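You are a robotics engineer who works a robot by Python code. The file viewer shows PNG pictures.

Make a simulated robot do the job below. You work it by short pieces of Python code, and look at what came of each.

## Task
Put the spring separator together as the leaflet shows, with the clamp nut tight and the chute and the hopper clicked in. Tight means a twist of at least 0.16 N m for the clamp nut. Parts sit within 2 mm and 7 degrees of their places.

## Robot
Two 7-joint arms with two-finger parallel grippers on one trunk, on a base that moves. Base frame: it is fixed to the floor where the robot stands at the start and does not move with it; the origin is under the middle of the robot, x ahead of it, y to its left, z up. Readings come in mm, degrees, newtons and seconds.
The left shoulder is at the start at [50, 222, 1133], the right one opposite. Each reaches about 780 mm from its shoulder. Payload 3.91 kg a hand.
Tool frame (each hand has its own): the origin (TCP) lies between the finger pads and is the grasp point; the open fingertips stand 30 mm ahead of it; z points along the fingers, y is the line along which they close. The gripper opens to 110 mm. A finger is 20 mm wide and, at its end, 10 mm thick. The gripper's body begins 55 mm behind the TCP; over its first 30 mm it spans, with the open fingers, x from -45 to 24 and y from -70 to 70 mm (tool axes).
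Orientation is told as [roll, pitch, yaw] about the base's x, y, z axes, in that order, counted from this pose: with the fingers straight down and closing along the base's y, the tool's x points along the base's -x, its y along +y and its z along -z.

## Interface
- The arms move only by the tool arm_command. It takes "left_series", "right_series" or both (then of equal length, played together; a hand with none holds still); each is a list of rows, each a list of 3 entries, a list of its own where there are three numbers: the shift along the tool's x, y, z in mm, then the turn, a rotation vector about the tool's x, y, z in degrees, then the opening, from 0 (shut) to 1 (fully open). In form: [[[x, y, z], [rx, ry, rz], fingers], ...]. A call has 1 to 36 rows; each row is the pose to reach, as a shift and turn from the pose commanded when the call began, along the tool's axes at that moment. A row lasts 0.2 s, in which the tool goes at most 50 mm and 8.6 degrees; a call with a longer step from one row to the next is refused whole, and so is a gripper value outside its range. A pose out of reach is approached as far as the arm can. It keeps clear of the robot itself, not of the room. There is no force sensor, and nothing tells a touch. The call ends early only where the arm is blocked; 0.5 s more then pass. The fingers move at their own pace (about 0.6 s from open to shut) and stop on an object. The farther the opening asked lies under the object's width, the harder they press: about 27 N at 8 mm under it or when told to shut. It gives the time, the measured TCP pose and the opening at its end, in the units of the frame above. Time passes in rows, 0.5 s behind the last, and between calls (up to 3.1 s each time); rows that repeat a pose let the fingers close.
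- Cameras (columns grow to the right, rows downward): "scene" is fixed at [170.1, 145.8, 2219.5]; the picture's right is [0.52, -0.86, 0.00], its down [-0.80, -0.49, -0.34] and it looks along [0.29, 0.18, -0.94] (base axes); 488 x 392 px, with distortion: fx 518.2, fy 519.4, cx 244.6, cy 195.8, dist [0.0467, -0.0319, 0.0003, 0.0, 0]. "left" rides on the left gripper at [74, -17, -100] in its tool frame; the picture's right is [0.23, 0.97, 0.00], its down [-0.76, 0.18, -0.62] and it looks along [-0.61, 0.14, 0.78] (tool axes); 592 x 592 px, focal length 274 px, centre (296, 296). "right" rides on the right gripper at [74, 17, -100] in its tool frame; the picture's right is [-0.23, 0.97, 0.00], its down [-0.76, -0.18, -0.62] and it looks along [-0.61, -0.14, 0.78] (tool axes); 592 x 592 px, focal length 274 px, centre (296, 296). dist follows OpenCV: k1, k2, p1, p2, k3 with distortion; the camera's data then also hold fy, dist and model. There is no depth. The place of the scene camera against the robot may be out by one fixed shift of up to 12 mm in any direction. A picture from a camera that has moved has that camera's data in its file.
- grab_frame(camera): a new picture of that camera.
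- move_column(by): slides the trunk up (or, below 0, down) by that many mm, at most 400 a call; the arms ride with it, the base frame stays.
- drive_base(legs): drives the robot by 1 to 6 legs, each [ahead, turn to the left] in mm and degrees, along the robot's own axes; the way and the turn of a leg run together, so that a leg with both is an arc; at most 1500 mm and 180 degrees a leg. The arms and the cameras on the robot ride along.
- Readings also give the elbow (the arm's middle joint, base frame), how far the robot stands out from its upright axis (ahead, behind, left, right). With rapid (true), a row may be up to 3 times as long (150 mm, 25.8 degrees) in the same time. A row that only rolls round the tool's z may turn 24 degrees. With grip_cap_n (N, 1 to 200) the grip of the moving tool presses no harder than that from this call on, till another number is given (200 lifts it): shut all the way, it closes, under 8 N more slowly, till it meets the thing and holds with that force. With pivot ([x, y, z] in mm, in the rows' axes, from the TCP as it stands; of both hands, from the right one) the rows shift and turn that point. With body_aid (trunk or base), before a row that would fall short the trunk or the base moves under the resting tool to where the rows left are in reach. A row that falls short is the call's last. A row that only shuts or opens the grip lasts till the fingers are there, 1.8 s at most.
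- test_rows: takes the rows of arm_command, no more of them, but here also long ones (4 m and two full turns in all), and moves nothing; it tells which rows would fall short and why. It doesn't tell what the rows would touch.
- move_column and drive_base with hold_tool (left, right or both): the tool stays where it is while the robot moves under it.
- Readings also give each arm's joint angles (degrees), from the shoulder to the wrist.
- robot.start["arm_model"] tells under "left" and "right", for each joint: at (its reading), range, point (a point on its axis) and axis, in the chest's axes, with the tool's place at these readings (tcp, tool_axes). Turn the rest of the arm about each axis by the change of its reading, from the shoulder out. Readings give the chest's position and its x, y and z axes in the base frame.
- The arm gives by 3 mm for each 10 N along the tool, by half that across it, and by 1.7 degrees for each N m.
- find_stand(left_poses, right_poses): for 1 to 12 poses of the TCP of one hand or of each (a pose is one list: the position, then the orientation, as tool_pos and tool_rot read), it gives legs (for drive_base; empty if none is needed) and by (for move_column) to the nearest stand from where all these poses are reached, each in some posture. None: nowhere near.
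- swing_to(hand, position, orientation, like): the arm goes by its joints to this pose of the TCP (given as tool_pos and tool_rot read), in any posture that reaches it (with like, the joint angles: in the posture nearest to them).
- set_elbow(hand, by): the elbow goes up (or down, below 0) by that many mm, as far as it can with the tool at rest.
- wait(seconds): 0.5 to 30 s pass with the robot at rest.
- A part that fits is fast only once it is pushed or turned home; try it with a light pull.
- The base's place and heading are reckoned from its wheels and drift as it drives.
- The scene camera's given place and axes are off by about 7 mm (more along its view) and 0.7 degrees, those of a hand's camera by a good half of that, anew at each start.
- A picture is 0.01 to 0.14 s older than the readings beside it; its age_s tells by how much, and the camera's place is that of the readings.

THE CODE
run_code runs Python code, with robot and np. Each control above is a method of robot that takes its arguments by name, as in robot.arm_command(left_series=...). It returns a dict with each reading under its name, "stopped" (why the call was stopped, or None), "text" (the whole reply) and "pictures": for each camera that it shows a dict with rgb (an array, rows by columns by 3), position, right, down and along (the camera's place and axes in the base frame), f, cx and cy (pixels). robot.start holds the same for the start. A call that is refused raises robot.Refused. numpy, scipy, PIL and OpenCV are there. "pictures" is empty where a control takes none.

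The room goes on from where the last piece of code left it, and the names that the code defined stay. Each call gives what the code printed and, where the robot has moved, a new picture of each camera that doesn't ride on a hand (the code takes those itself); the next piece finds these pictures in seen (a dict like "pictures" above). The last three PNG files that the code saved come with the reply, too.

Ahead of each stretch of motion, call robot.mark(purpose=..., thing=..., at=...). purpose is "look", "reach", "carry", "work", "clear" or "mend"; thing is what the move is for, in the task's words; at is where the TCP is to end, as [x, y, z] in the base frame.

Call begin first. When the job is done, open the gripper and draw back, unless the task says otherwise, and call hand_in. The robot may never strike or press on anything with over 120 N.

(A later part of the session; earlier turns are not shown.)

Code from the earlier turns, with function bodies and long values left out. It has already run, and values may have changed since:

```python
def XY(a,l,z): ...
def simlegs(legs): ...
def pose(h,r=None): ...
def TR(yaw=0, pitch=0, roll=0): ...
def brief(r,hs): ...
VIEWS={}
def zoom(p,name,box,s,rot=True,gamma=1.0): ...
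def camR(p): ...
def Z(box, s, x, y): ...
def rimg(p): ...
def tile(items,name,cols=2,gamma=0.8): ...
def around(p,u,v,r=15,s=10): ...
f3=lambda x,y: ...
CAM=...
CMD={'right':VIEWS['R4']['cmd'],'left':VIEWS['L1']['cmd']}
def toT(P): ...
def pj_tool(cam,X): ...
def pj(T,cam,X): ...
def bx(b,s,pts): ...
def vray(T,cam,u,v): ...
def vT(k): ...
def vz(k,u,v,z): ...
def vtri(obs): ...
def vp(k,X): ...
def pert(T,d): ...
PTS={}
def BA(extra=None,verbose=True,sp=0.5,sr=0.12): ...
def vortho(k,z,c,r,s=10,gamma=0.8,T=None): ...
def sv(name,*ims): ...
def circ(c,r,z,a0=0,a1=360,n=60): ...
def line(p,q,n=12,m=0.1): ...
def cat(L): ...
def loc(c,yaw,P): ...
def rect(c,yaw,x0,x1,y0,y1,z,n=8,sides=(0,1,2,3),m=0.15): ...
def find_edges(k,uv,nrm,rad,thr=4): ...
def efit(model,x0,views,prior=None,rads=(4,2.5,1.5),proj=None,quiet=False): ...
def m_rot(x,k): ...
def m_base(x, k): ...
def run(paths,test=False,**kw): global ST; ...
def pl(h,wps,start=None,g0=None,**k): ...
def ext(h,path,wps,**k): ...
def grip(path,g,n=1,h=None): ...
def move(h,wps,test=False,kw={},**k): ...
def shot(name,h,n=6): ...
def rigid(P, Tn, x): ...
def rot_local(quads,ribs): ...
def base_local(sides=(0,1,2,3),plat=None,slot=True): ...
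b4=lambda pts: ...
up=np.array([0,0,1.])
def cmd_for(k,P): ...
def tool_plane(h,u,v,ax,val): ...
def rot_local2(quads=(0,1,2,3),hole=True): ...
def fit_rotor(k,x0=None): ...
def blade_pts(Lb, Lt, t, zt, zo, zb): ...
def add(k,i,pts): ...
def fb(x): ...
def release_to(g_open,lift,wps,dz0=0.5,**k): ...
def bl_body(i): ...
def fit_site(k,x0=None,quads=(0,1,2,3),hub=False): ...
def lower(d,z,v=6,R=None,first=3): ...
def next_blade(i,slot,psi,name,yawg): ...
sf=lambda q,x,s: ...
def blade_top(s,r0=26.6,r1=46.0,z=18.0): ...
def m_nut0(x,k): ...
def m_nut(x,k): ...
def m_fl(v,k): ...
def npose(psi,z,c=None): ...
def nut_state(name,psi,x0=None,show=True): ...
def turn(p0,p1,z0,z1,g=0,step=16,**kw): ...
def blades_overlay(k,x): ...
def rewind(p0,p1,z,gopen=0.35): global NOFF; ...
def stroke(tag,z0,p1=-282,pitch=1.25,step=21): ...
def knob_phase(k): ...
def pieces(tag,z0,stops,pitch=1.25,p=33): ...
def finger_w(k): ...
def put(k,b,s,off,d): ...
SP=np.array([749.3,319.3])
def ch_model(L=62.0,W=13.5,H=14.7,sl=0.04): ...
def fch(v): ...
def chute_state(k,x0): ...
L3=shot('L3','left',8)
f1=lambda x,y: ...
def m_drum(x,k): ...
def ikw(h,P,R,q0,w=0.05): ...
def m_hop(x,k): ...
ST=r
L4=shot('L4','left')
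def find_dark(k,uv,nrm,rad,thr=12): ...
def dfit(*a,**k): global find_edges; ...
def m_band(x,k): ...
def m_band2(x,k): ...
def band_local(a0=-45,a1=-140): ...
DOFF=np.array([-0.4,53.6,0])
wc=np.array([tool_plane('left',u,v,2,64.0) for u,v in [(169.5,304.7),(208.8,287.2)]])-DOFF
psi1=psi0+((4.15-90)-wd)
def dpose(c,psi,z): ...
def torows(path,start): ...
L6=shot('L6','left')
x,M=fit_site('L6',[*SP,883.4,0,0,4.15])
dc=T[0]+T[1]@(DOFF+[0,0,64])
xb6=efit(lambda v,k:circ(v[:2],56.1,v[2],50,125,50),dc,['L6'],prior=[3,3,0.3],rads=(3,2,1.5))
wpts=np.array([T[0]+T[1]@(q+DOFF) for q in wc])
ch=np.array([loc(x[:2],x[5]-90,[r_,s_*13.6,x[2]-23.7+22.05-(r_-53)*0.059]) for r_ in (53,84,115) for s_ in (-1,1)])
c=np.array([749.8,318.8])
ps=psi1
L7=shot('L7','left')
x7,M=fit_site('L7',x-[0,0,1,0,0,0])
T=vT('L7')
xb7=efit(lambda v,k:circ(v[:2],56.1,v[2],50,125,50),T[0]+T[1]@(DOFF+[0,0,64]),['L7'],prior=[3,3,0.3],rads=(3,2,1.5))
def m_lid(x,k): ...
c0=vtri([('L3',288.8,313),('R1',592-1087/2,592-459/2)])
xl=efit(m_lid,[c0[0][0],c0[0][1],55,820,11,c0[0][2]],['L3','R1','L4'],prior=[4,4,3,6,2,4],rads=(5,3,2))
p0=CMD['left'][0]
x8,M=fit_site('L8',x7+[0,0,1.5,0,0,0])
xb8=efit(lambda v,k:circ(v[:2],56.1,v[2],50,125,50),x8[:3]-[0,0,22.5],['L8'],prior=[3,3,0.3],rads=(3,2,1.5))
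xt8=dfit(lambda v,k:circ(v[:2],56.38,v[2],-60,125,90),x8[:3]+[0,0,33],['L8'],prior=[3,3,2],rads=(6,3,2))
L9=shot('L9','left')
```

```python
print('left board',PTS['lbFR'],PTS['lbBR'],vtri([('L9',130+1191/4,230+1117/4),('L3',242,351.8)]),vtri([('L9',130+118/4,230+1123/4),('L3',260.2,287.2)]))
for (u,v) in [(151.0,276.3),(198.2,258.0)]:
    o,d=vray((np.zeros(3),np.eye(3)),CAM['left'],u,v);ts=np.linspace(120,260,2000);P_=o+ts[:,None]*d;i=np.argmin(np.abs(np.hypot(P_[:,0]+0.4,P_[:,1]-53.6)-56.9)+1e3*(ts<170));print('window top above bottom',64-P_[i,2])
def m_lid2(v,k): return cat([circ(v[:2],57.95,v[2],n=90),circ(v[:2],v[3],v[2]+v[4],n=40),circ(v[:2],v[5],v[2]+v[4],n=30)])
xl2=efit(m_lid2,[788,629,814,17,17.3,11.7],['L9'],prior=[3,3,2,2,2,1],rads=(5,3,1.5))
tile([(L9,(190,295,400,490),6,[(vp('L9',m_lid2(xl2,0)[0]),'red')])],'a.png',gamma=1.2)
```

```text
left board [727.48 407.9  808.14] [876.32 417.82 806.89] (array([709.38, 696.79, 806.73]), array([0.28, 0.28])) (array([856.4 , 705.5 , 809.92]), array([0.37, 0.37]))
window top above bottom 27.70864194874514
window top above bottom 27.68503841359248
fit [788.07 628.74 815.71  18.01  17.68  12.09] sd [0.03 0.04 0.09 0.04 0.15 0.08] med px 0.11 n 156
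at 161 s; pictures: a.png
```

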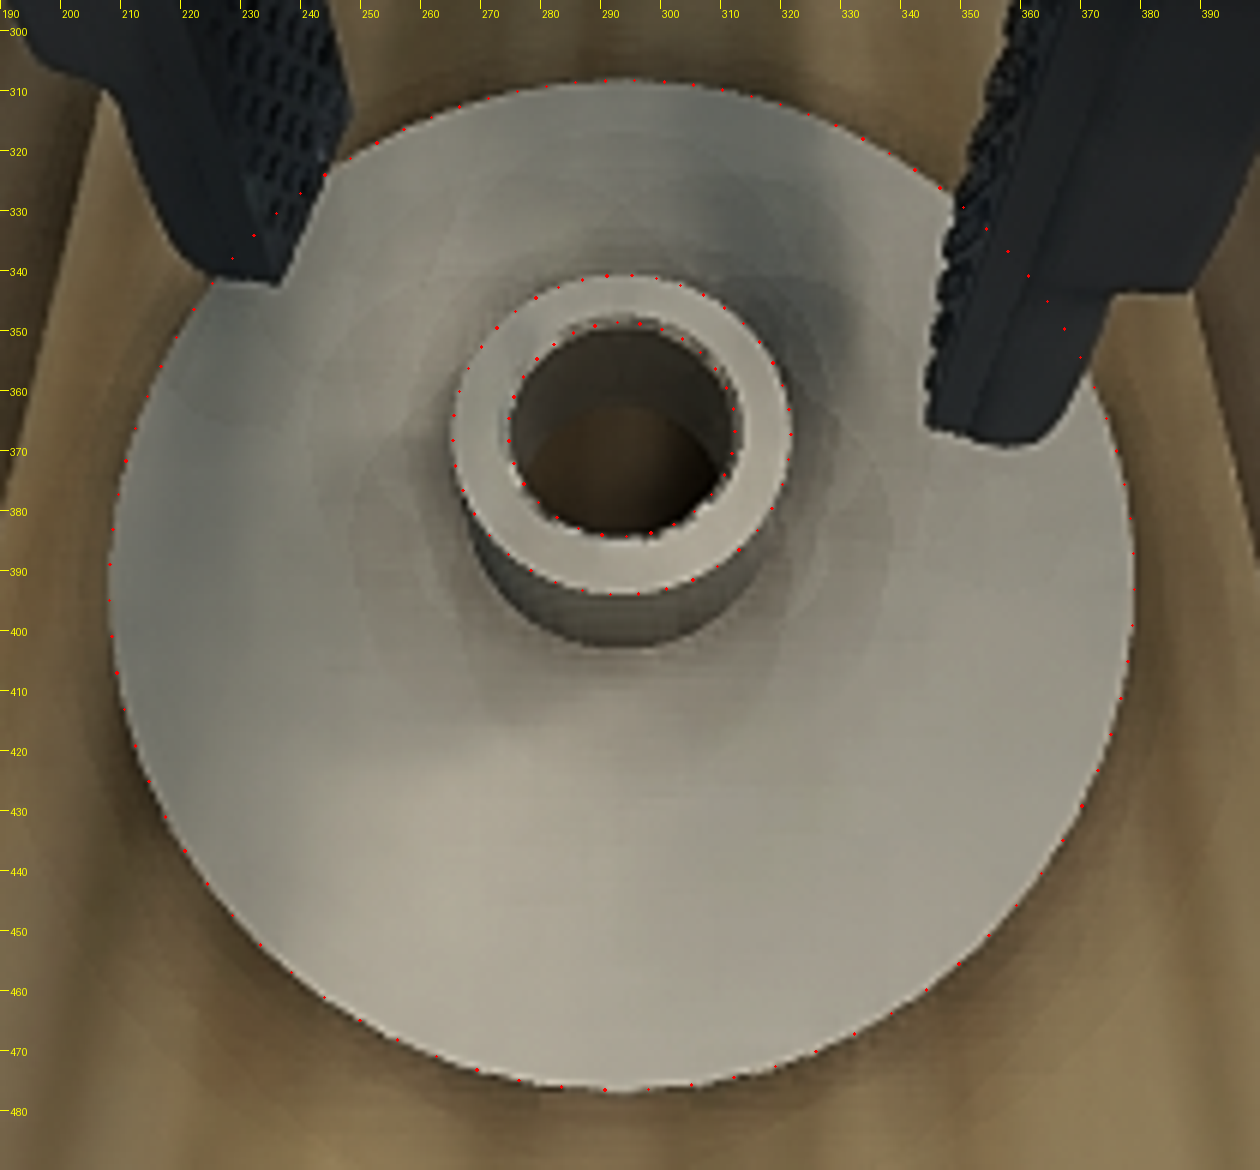

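```python
g=XY(xl2[0],xl2[1],848.5)
path=pl('left',[(g+22*up,None,0.46),(g,None,0.45,14)])
run({'left':grip(path,0,2)})
if 32<ST['left_gripper_width']<38:
    robot.mark(purpose='carry',thing='lid',at=XY(749.6,319,955).tolist())
    move('left',[(g+140*up,None,0),(XY(752,340,990),None,0),(XY(749.6,319,967),None,0,16)],blend=40)
    L10=shot('L10','left');tile([(L10,(100,230,500,592),4)],'a.png',gamma=1.0)
```

```text
left cmd [788.07 628.74 848.5 ] yaw -100.0 read-cmd [0.3  0.73 1.1 ] fk-cmd [-0.38  0.28  0.95] rot [ 0.   0.  -0.1] w 34.0 q [74.5, 51.1, -83.3, 66.2, 83.3, -81.2, -83.0]
6 rows t 162.9 stopped None chest z 1137.9
left cmd [749.6 319.  967. ] yaw -100.0 read-cmd [ 1.63 -0.88 -1.6 ] fk-cmd [ 0.01 -1.61 -0.94] rot [ 0.  0. -0.] w 34.0 q [87.5, 21.0, -82.9, 80.6, 86.7, -95.7, -38.7]
14 rows t 166.1 stopped None chest z 1138.4
at 166 s; pictures: scene, a.png
```

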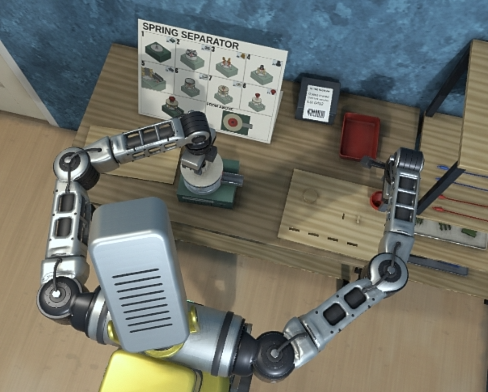

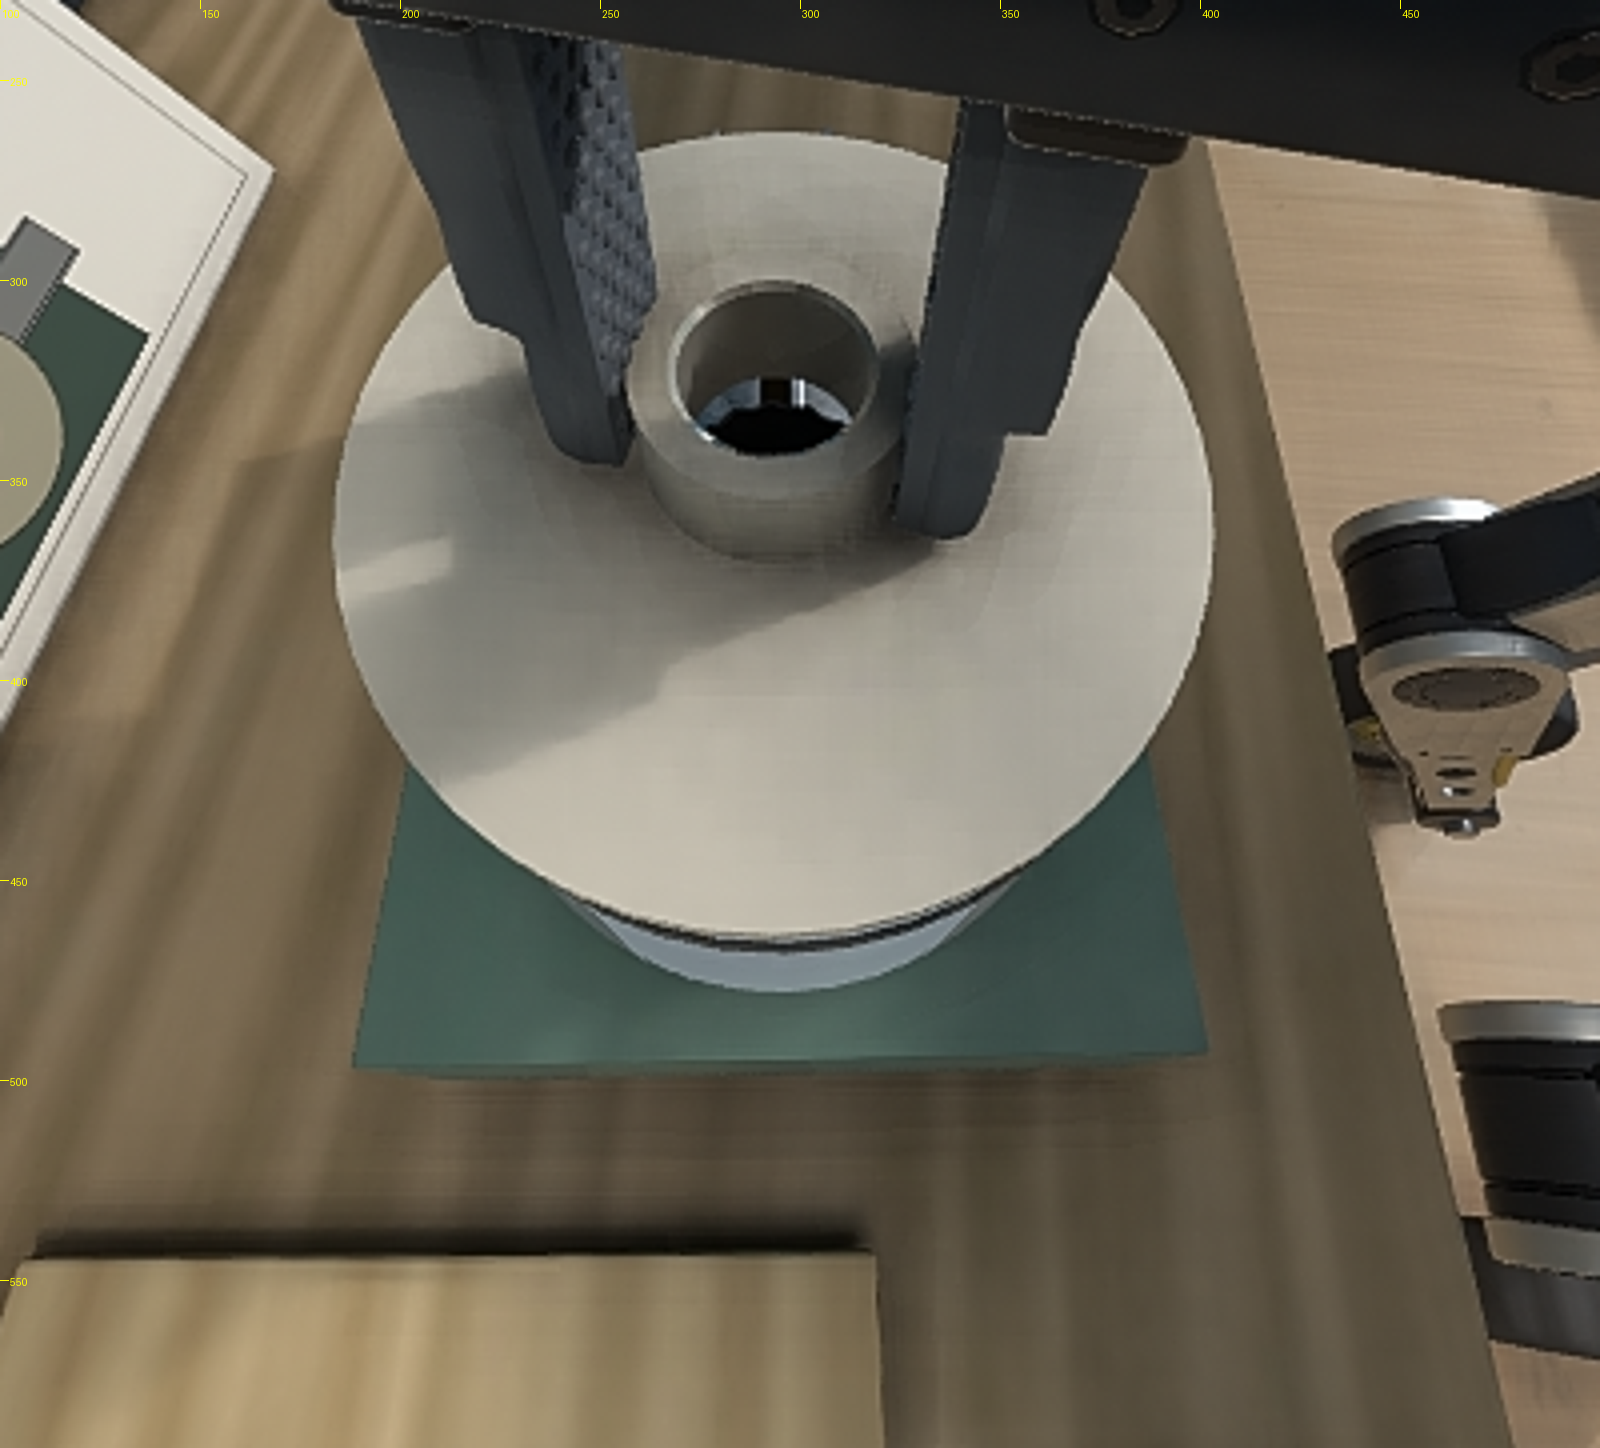

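```python
def base_vis(side_ranges):
    L=[]
    for p,q in side_ranges: L.append(line([*p,0],[*q,0],25,0.02))
    return cat(L)
BV=base_vis([((-65,64.85),(65.1,64.85)),((-65,64.85),(-65,8)),((65.1,64.85),(65.1,8))])
def lid_state(k,z0):
    T=vT(k)
    y=efit(lambda v,k:rigid(*BV,v),[749.8,319.3,z0,0,0,4.2],[k],prior=[3,3,2,.1,.1,1])
    f=efit(lambda v,k:circ(v[:2],56.1,v[2],68,120,40),y[:3]+[-0.3,0.3,0],[k],prior=[2,2,0.1],rads=(3,1.5))
    arcs=lambda v:cat([circ(v[:2],57.95,v[2],a,b,n) for a,b,n in [(-25,50,35),(125,205,35),(240,275,12)]])
    l=efit(lambda v,k:arcs(v),T[0]+T[1]@[0,0,33.5],[k],prior=[3,3,2],rads=(4,2,1.5))
    print('lid in tool',(l-T[0])@T[1],'lid-housing',l-y[:3],'drum foot-housing',f-y[:3])
    tile([(VIEWS[k],(160,240,430,520),5,[(vp(k,rigid(*BV,y)[0]),'red'),(vp(k,arcs(l)[0]),'red'),(vp(k,circ(f,56.1,f[2],68,120,20)[0]),'yellow')])],'a.png',gamma=1.0)
    return y,f,l
y,f,l=lid_state('L10',860.5)
```

```text
fit [749.25 318.97 861.04  -0.     0.     4.18] sd [0.08 0.05 0.15 0.1  0.1  0.07] med px 0.14 n 69
fit [748.72 319.17 861.04] sd [0.12 0.03 0.1 ] med px 0.12 n 43
fit [749.5  318.44 934.64] sd [0.02 0.04 0.06] med px 0.09 n 84
lid in tool [-0.57  0.   32.36] lid-housing [ 0.26 -0.53 73.59] drum foot-housing [-0.52  0.2  -0.  ]
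at 166 s; pictures: a.png
```

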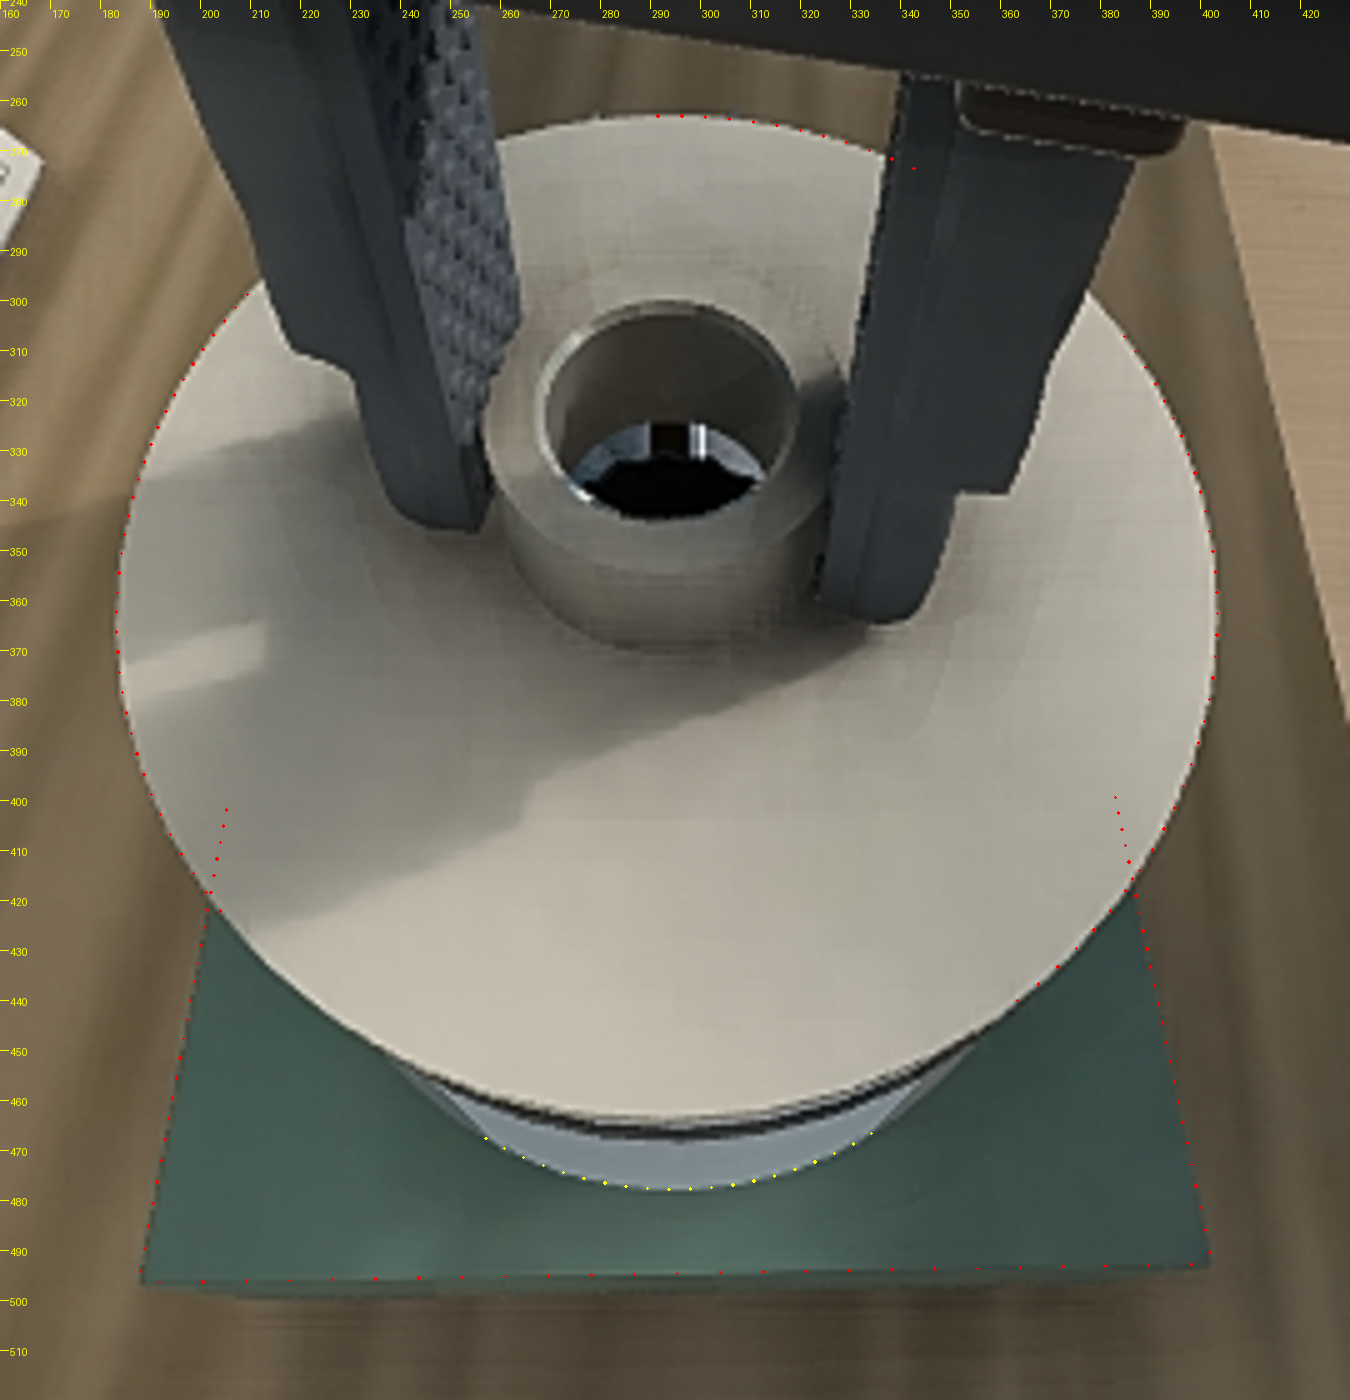

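```python
move('left',[(XY(748.95,319.75,964),None,0,5),(XY(748.95,319.75,954.5),None,0,5)],blend=1.2)
L11=shot('L11','left');y,f,l=lid_state('L11',859.7)
```

```text
left cmd [748.95 319.75 954.5 ] yaw -100.0 read-cmd [ 0.48 -1.69  4.1 ] fk-cmd [-0.09 -1.    4.87] rot [ 0.   0.  -0.1] w 34.0 q [86.7, 21.3, -83.1, 80.9, 86.1, -95.1, -38.7]
4 rows t 167.1 stopped None chest z 1138.6
fit [749.48 319.08 855.47   0.01   0.     4.22] sd [0.08 0.05 0.14 0.1  0.1  0.07] med px 0.16 n 69
fit [748.93 319.27 855.48] sd [0.11 0.03 0.1 ] med px 0.09 n 43
fit [748.86 319.2  922.14] sd [0.02 0.04 0.06] med px 0.1 n 84
lid in tool [-0.56  0.01 32.36] lid-housing [-0.63  0.12 66.66] drum foot-housing [-0.56  0.19  0.  ]
at 167 s; pictures: scene, a.png
```

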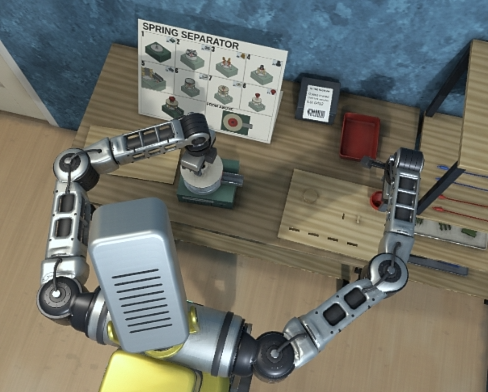

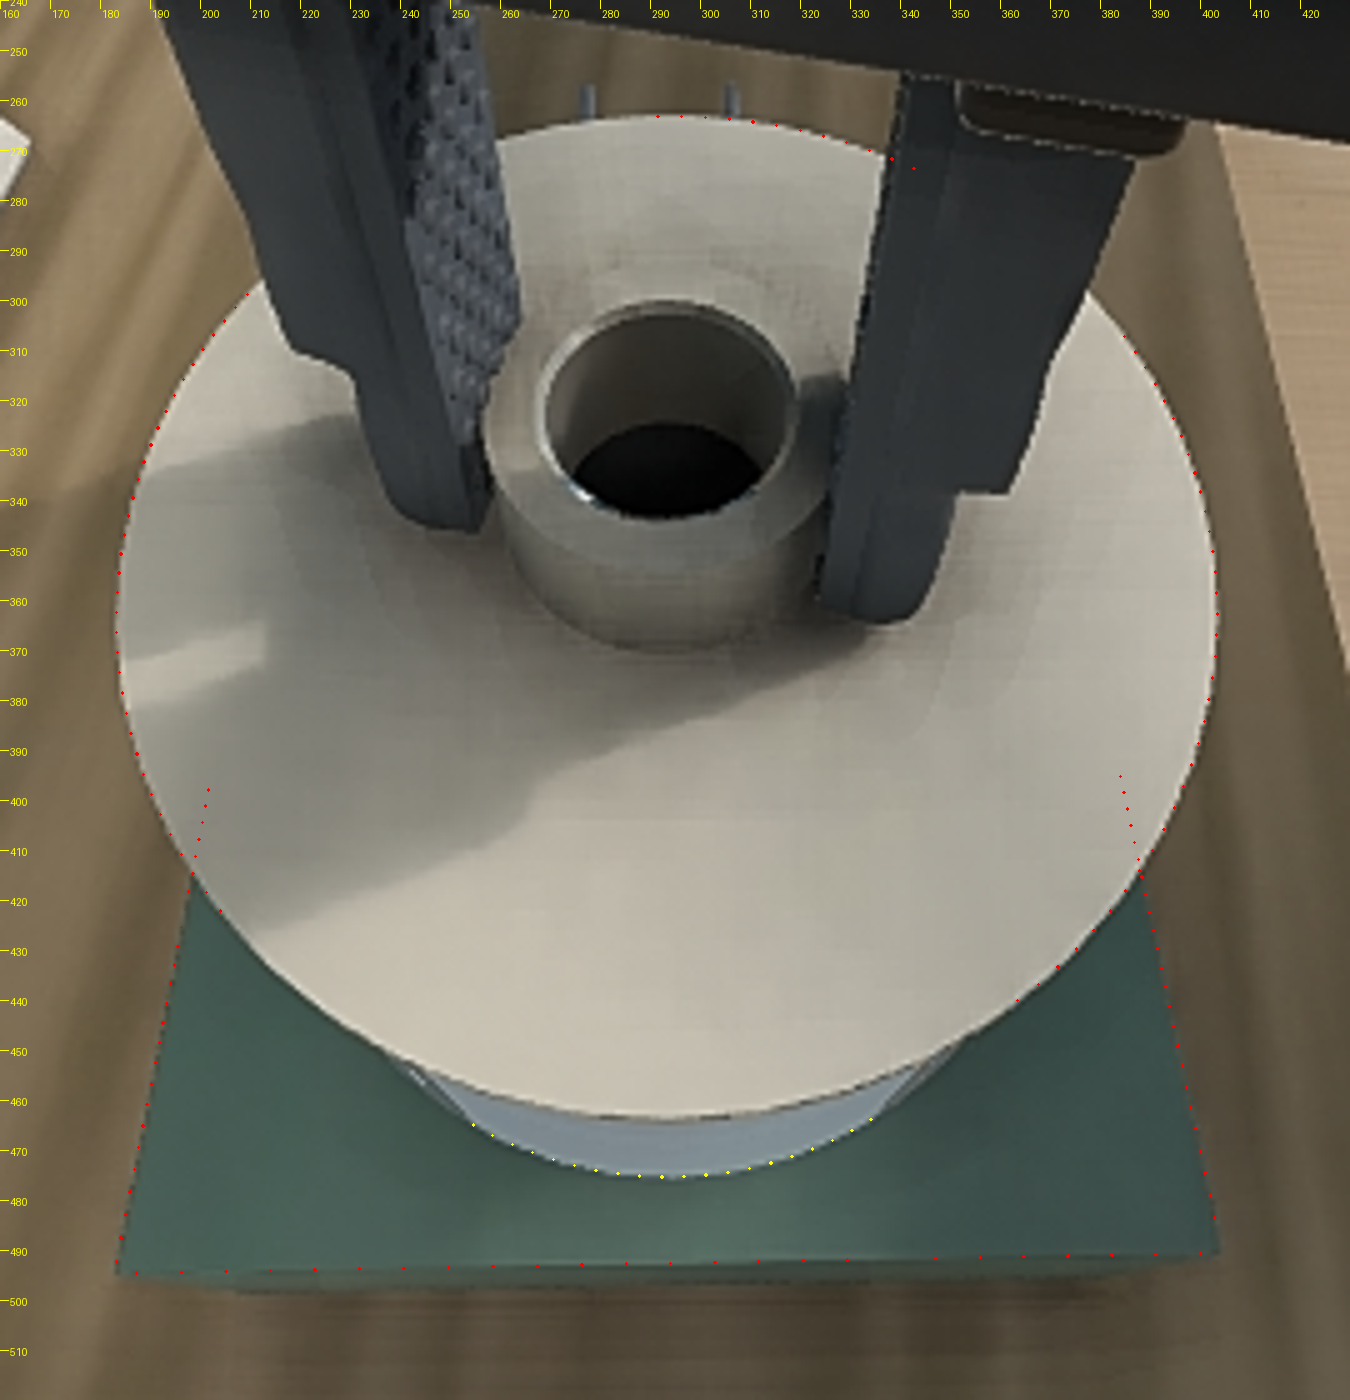

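```python
tile([(VIEWS['R2'],(0,0,592,592),3)],'a.png',cols=1,gamma=0.9)
tile([(VIEWS['L11'],(0,0,592,592),3)],'b.png',cols=1,gamma=0.9)
tile([(VIEWS[k],(0,0,592,592),1) for k in ['L1','R1','L3','L4','L5','L6','L7','L8','L9']],'c.png',cols=3,gamma=0.9)
```

```text
at 167 s; pictures: a.png, b.png, c.png
```

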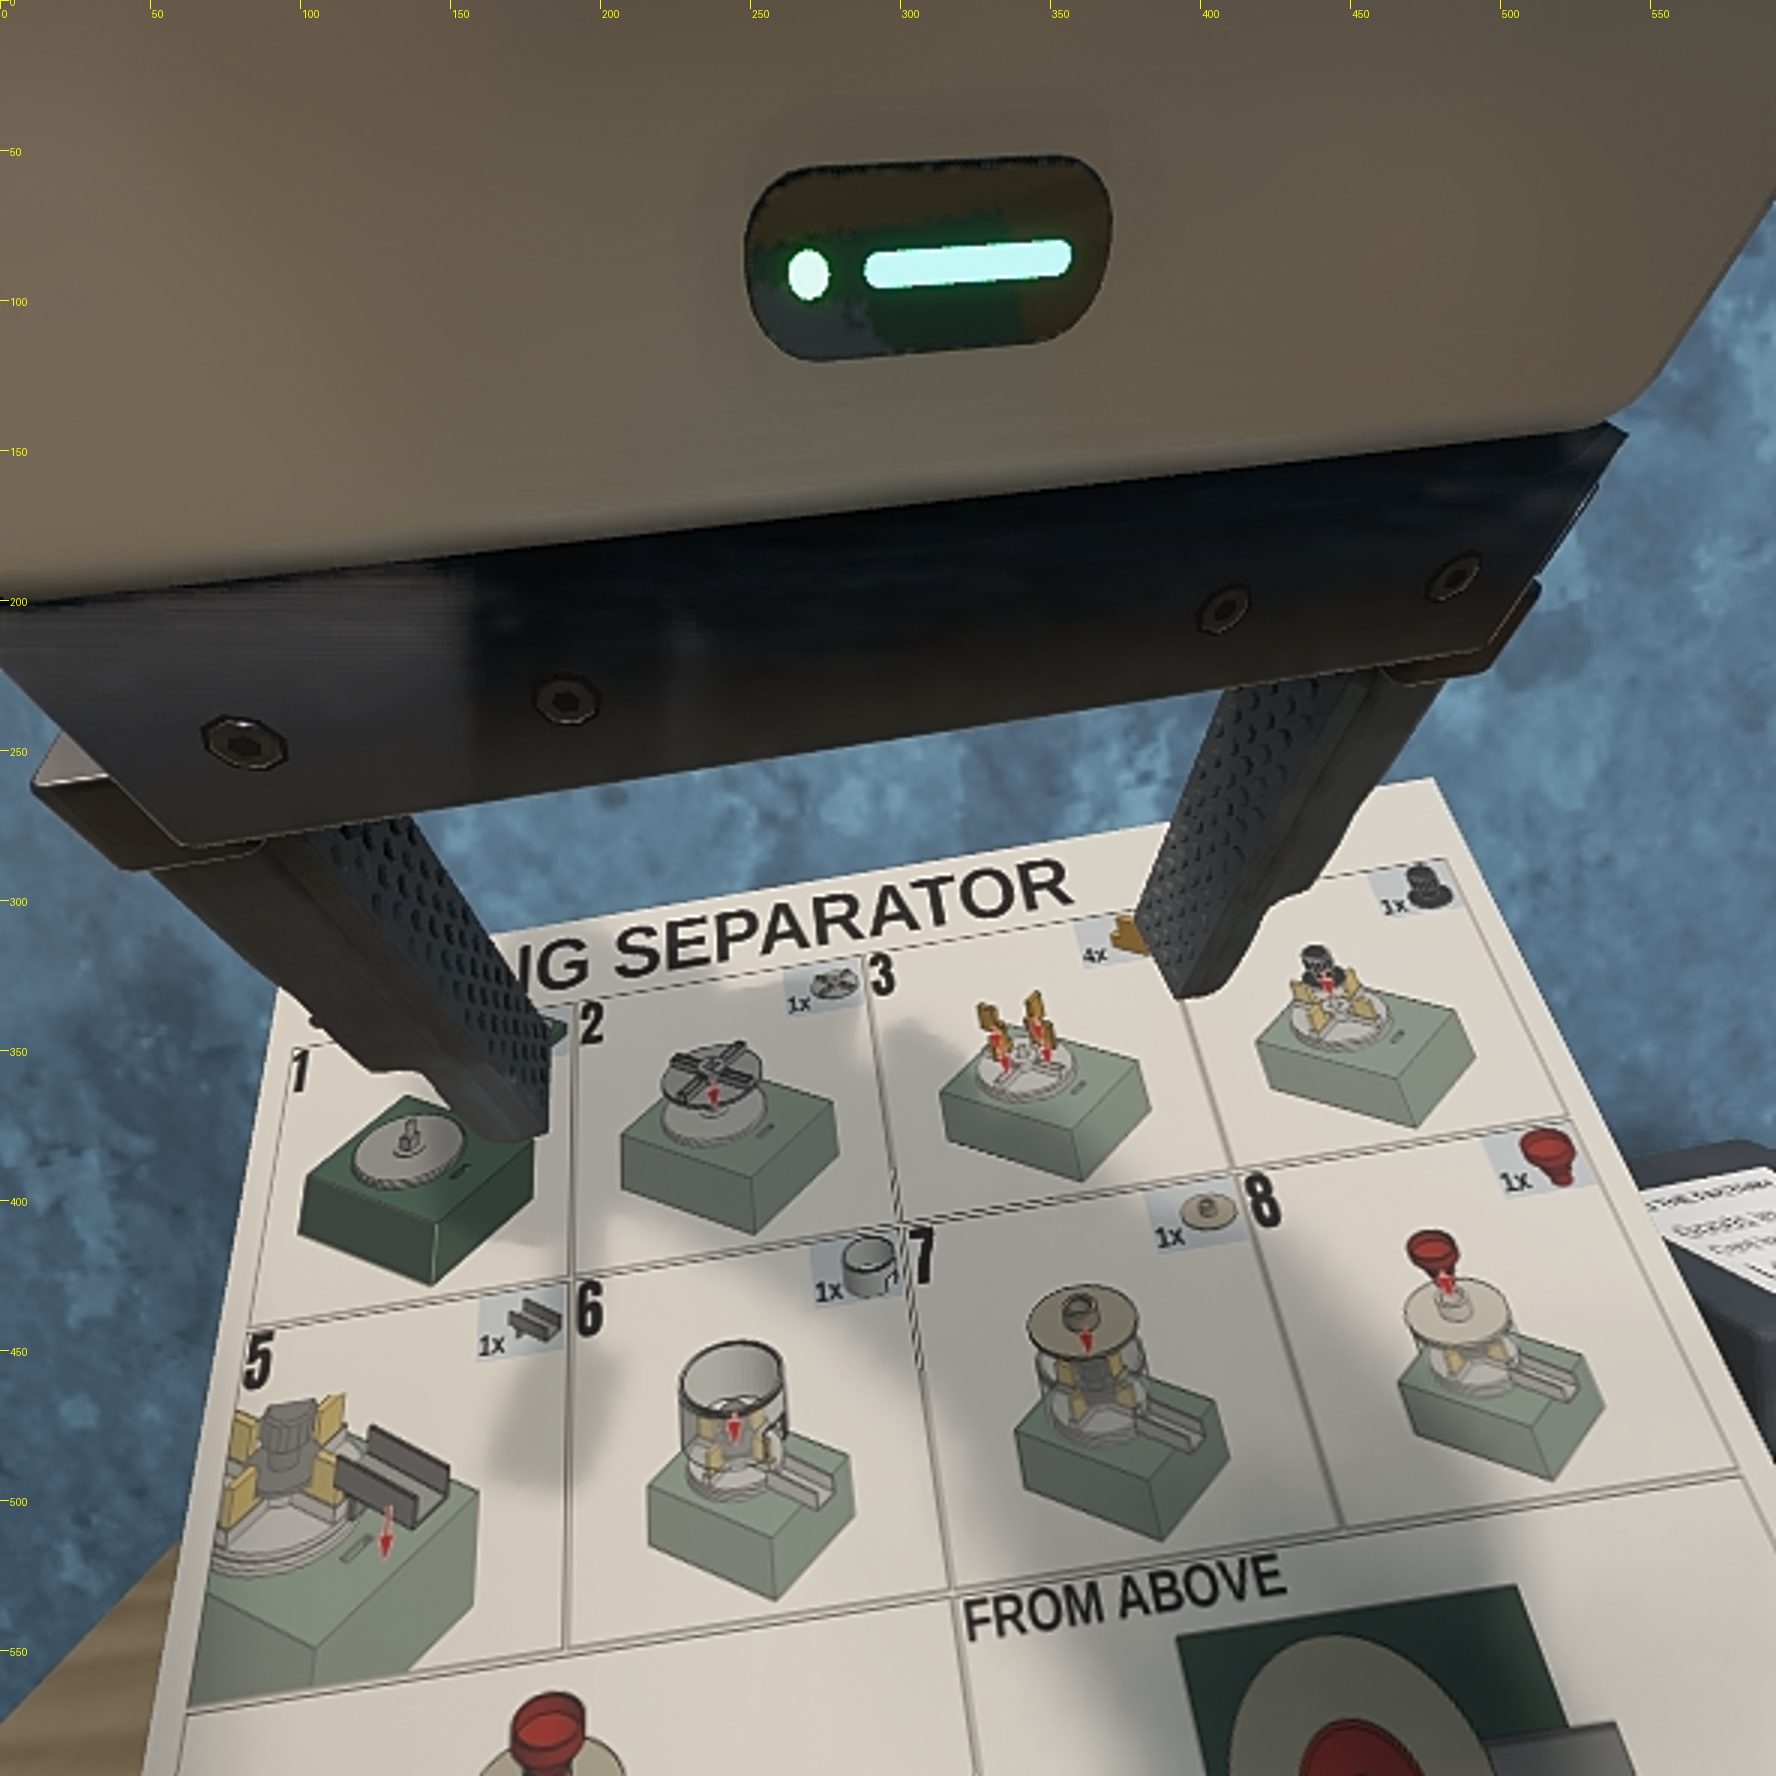

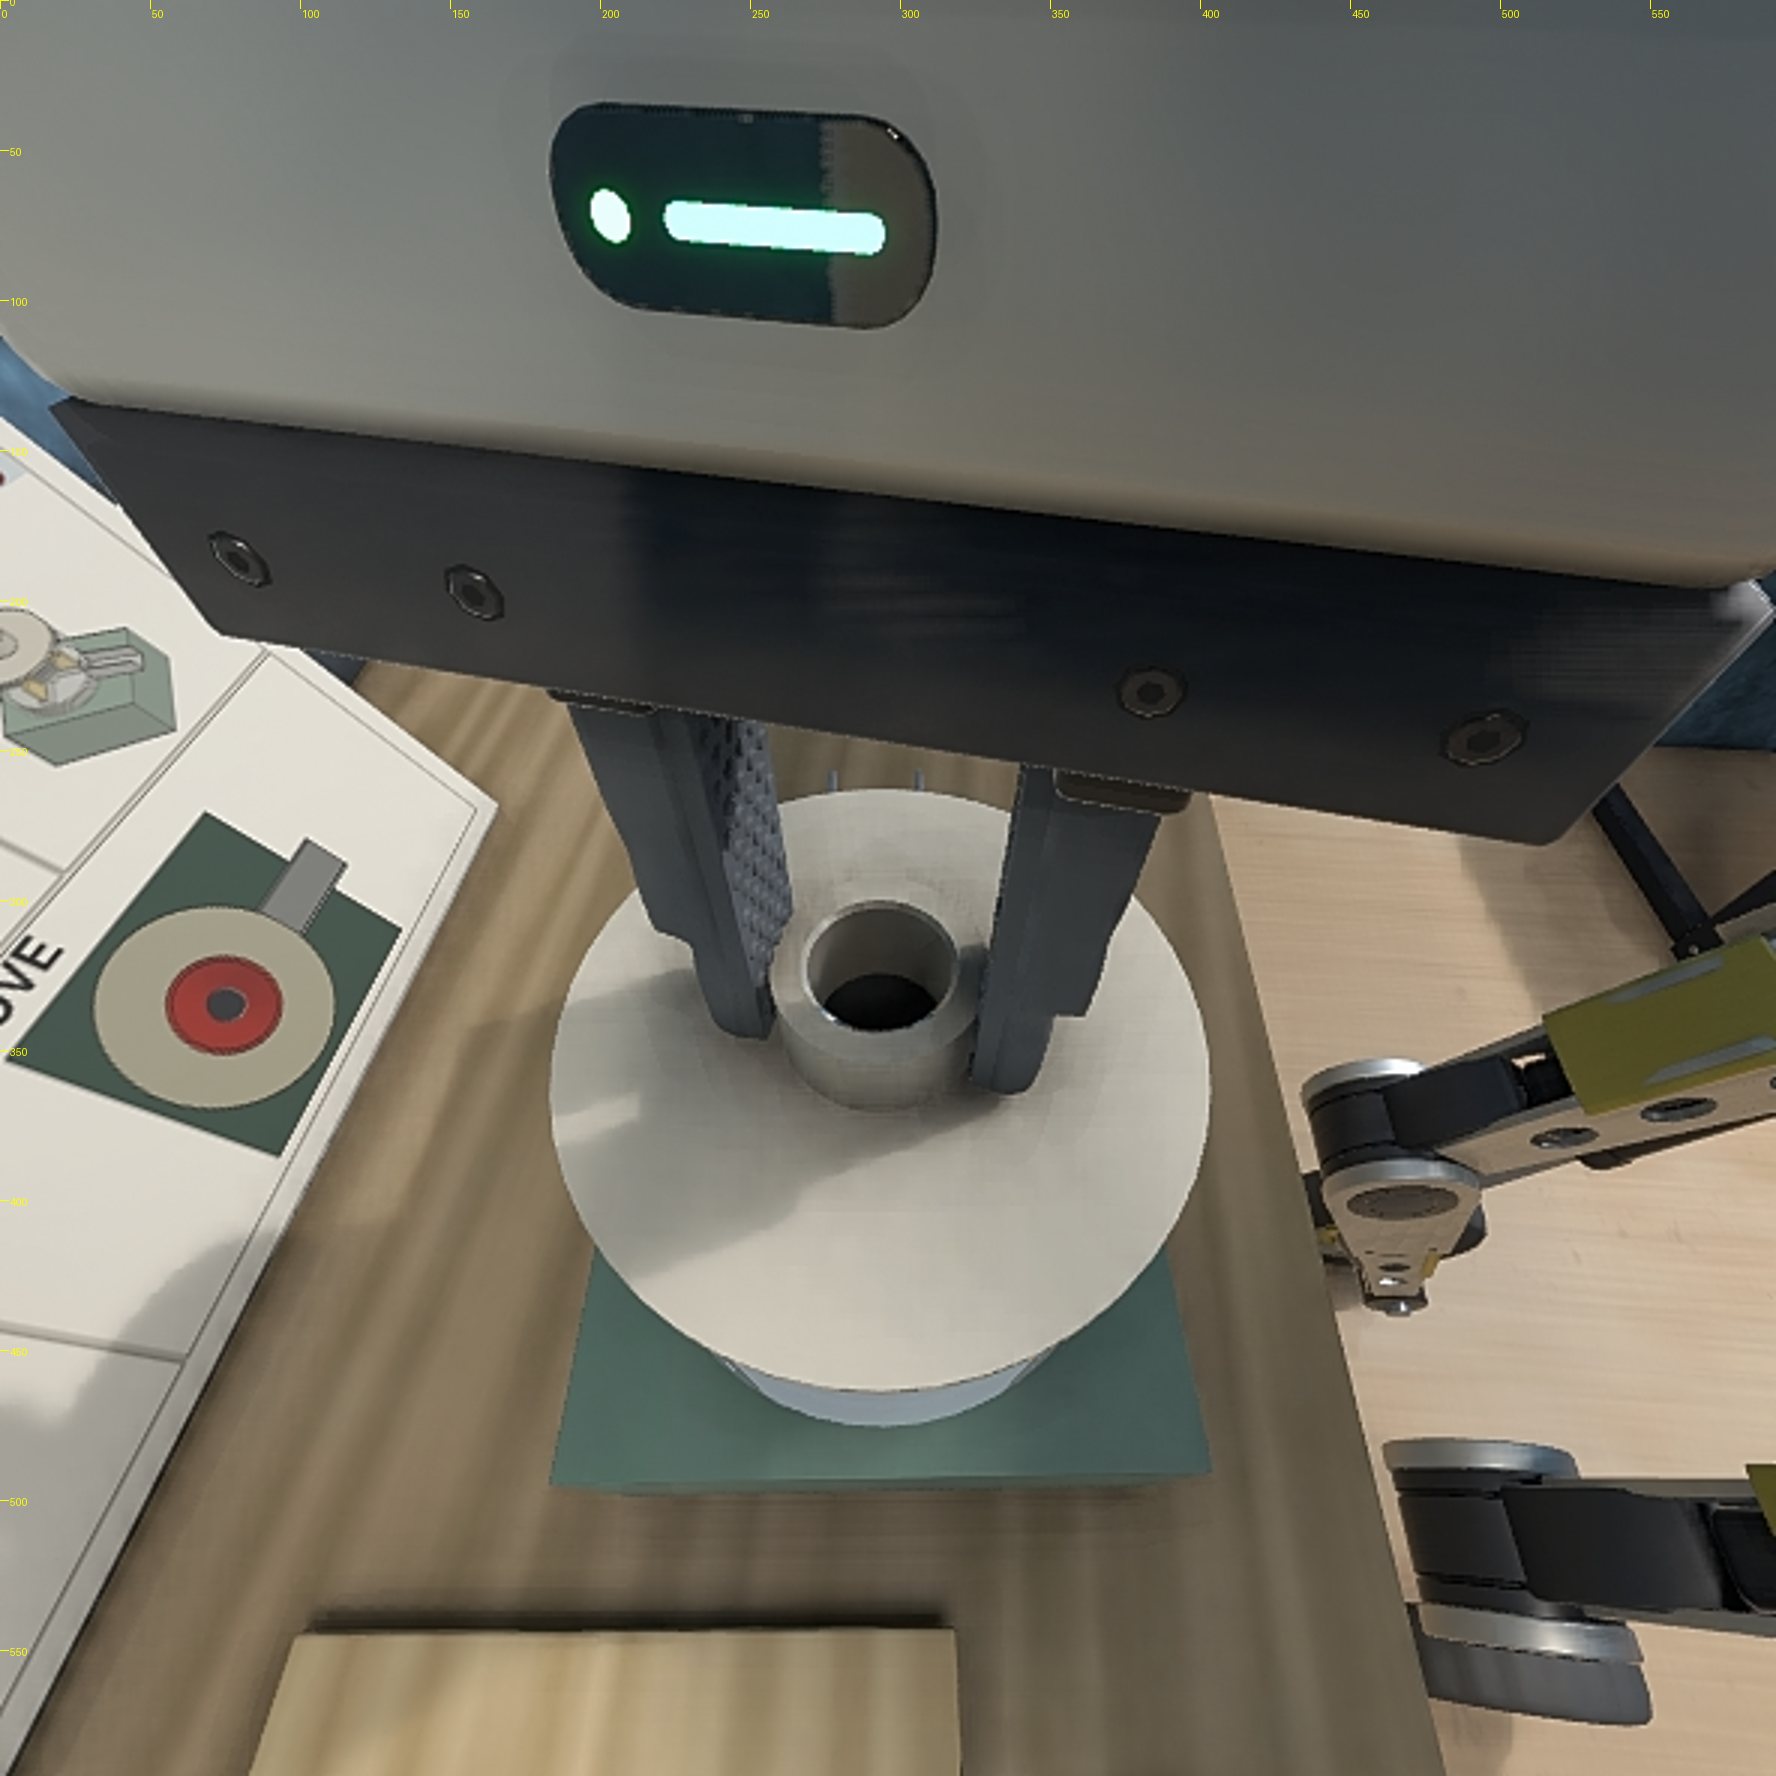

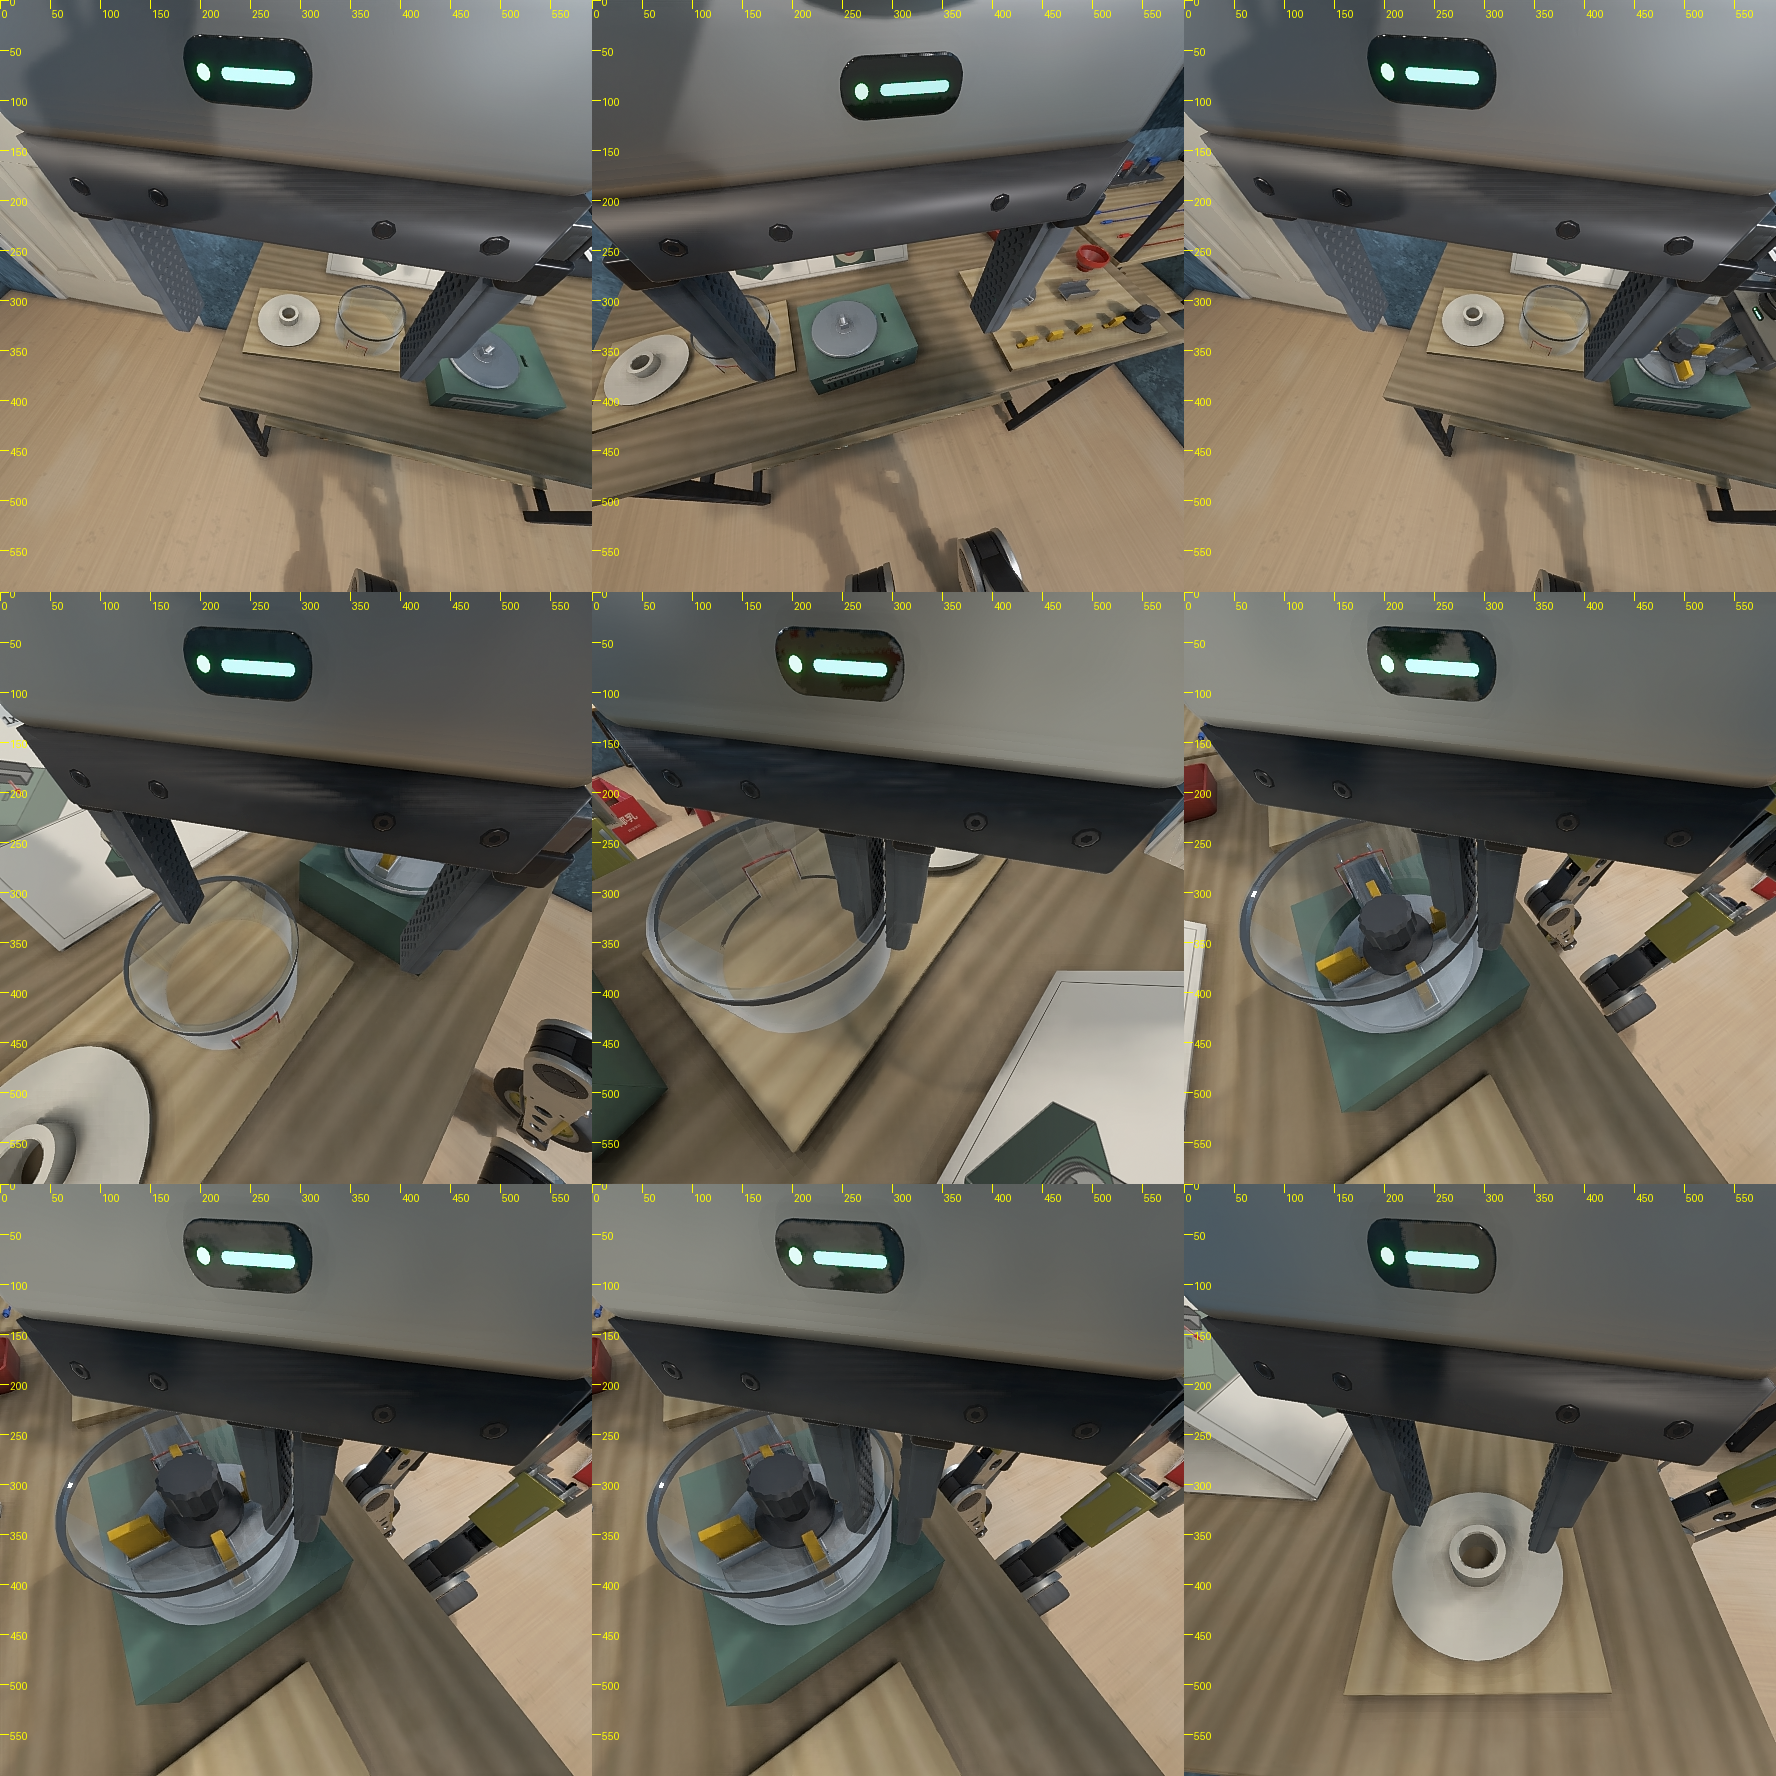

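```python
tile([(VIEWS['L5'],(320,250,420,300),9),(VIEWS['L4'],(60,440,160,590),6),(VIEWS['R1'],(5,325,105,410),9),(VIEWS['L3'],(250,285,330,355),11)],'a.png',cols=2,gamma=0.8)
tile([(VIEWS['R2'],(330,415,420,520),9),(VIEWS['R2'],(455,400,545,505),9),(VIEWS['R2'],(375,385,425,425),16),(VIEWS['R2'],(490,365,540,405),16)],'b.png',cols=2,gamma=0.9)
tile([(VIEWS[k],(0,0,592,592),1) for k in ['R3','R4','R5','R6','R7','L2','R39','R40','L10']],'c.png',cols=3,gamma=0.9)
```

```text
at 167 s; pictures: a.png, b.png, c.png
```

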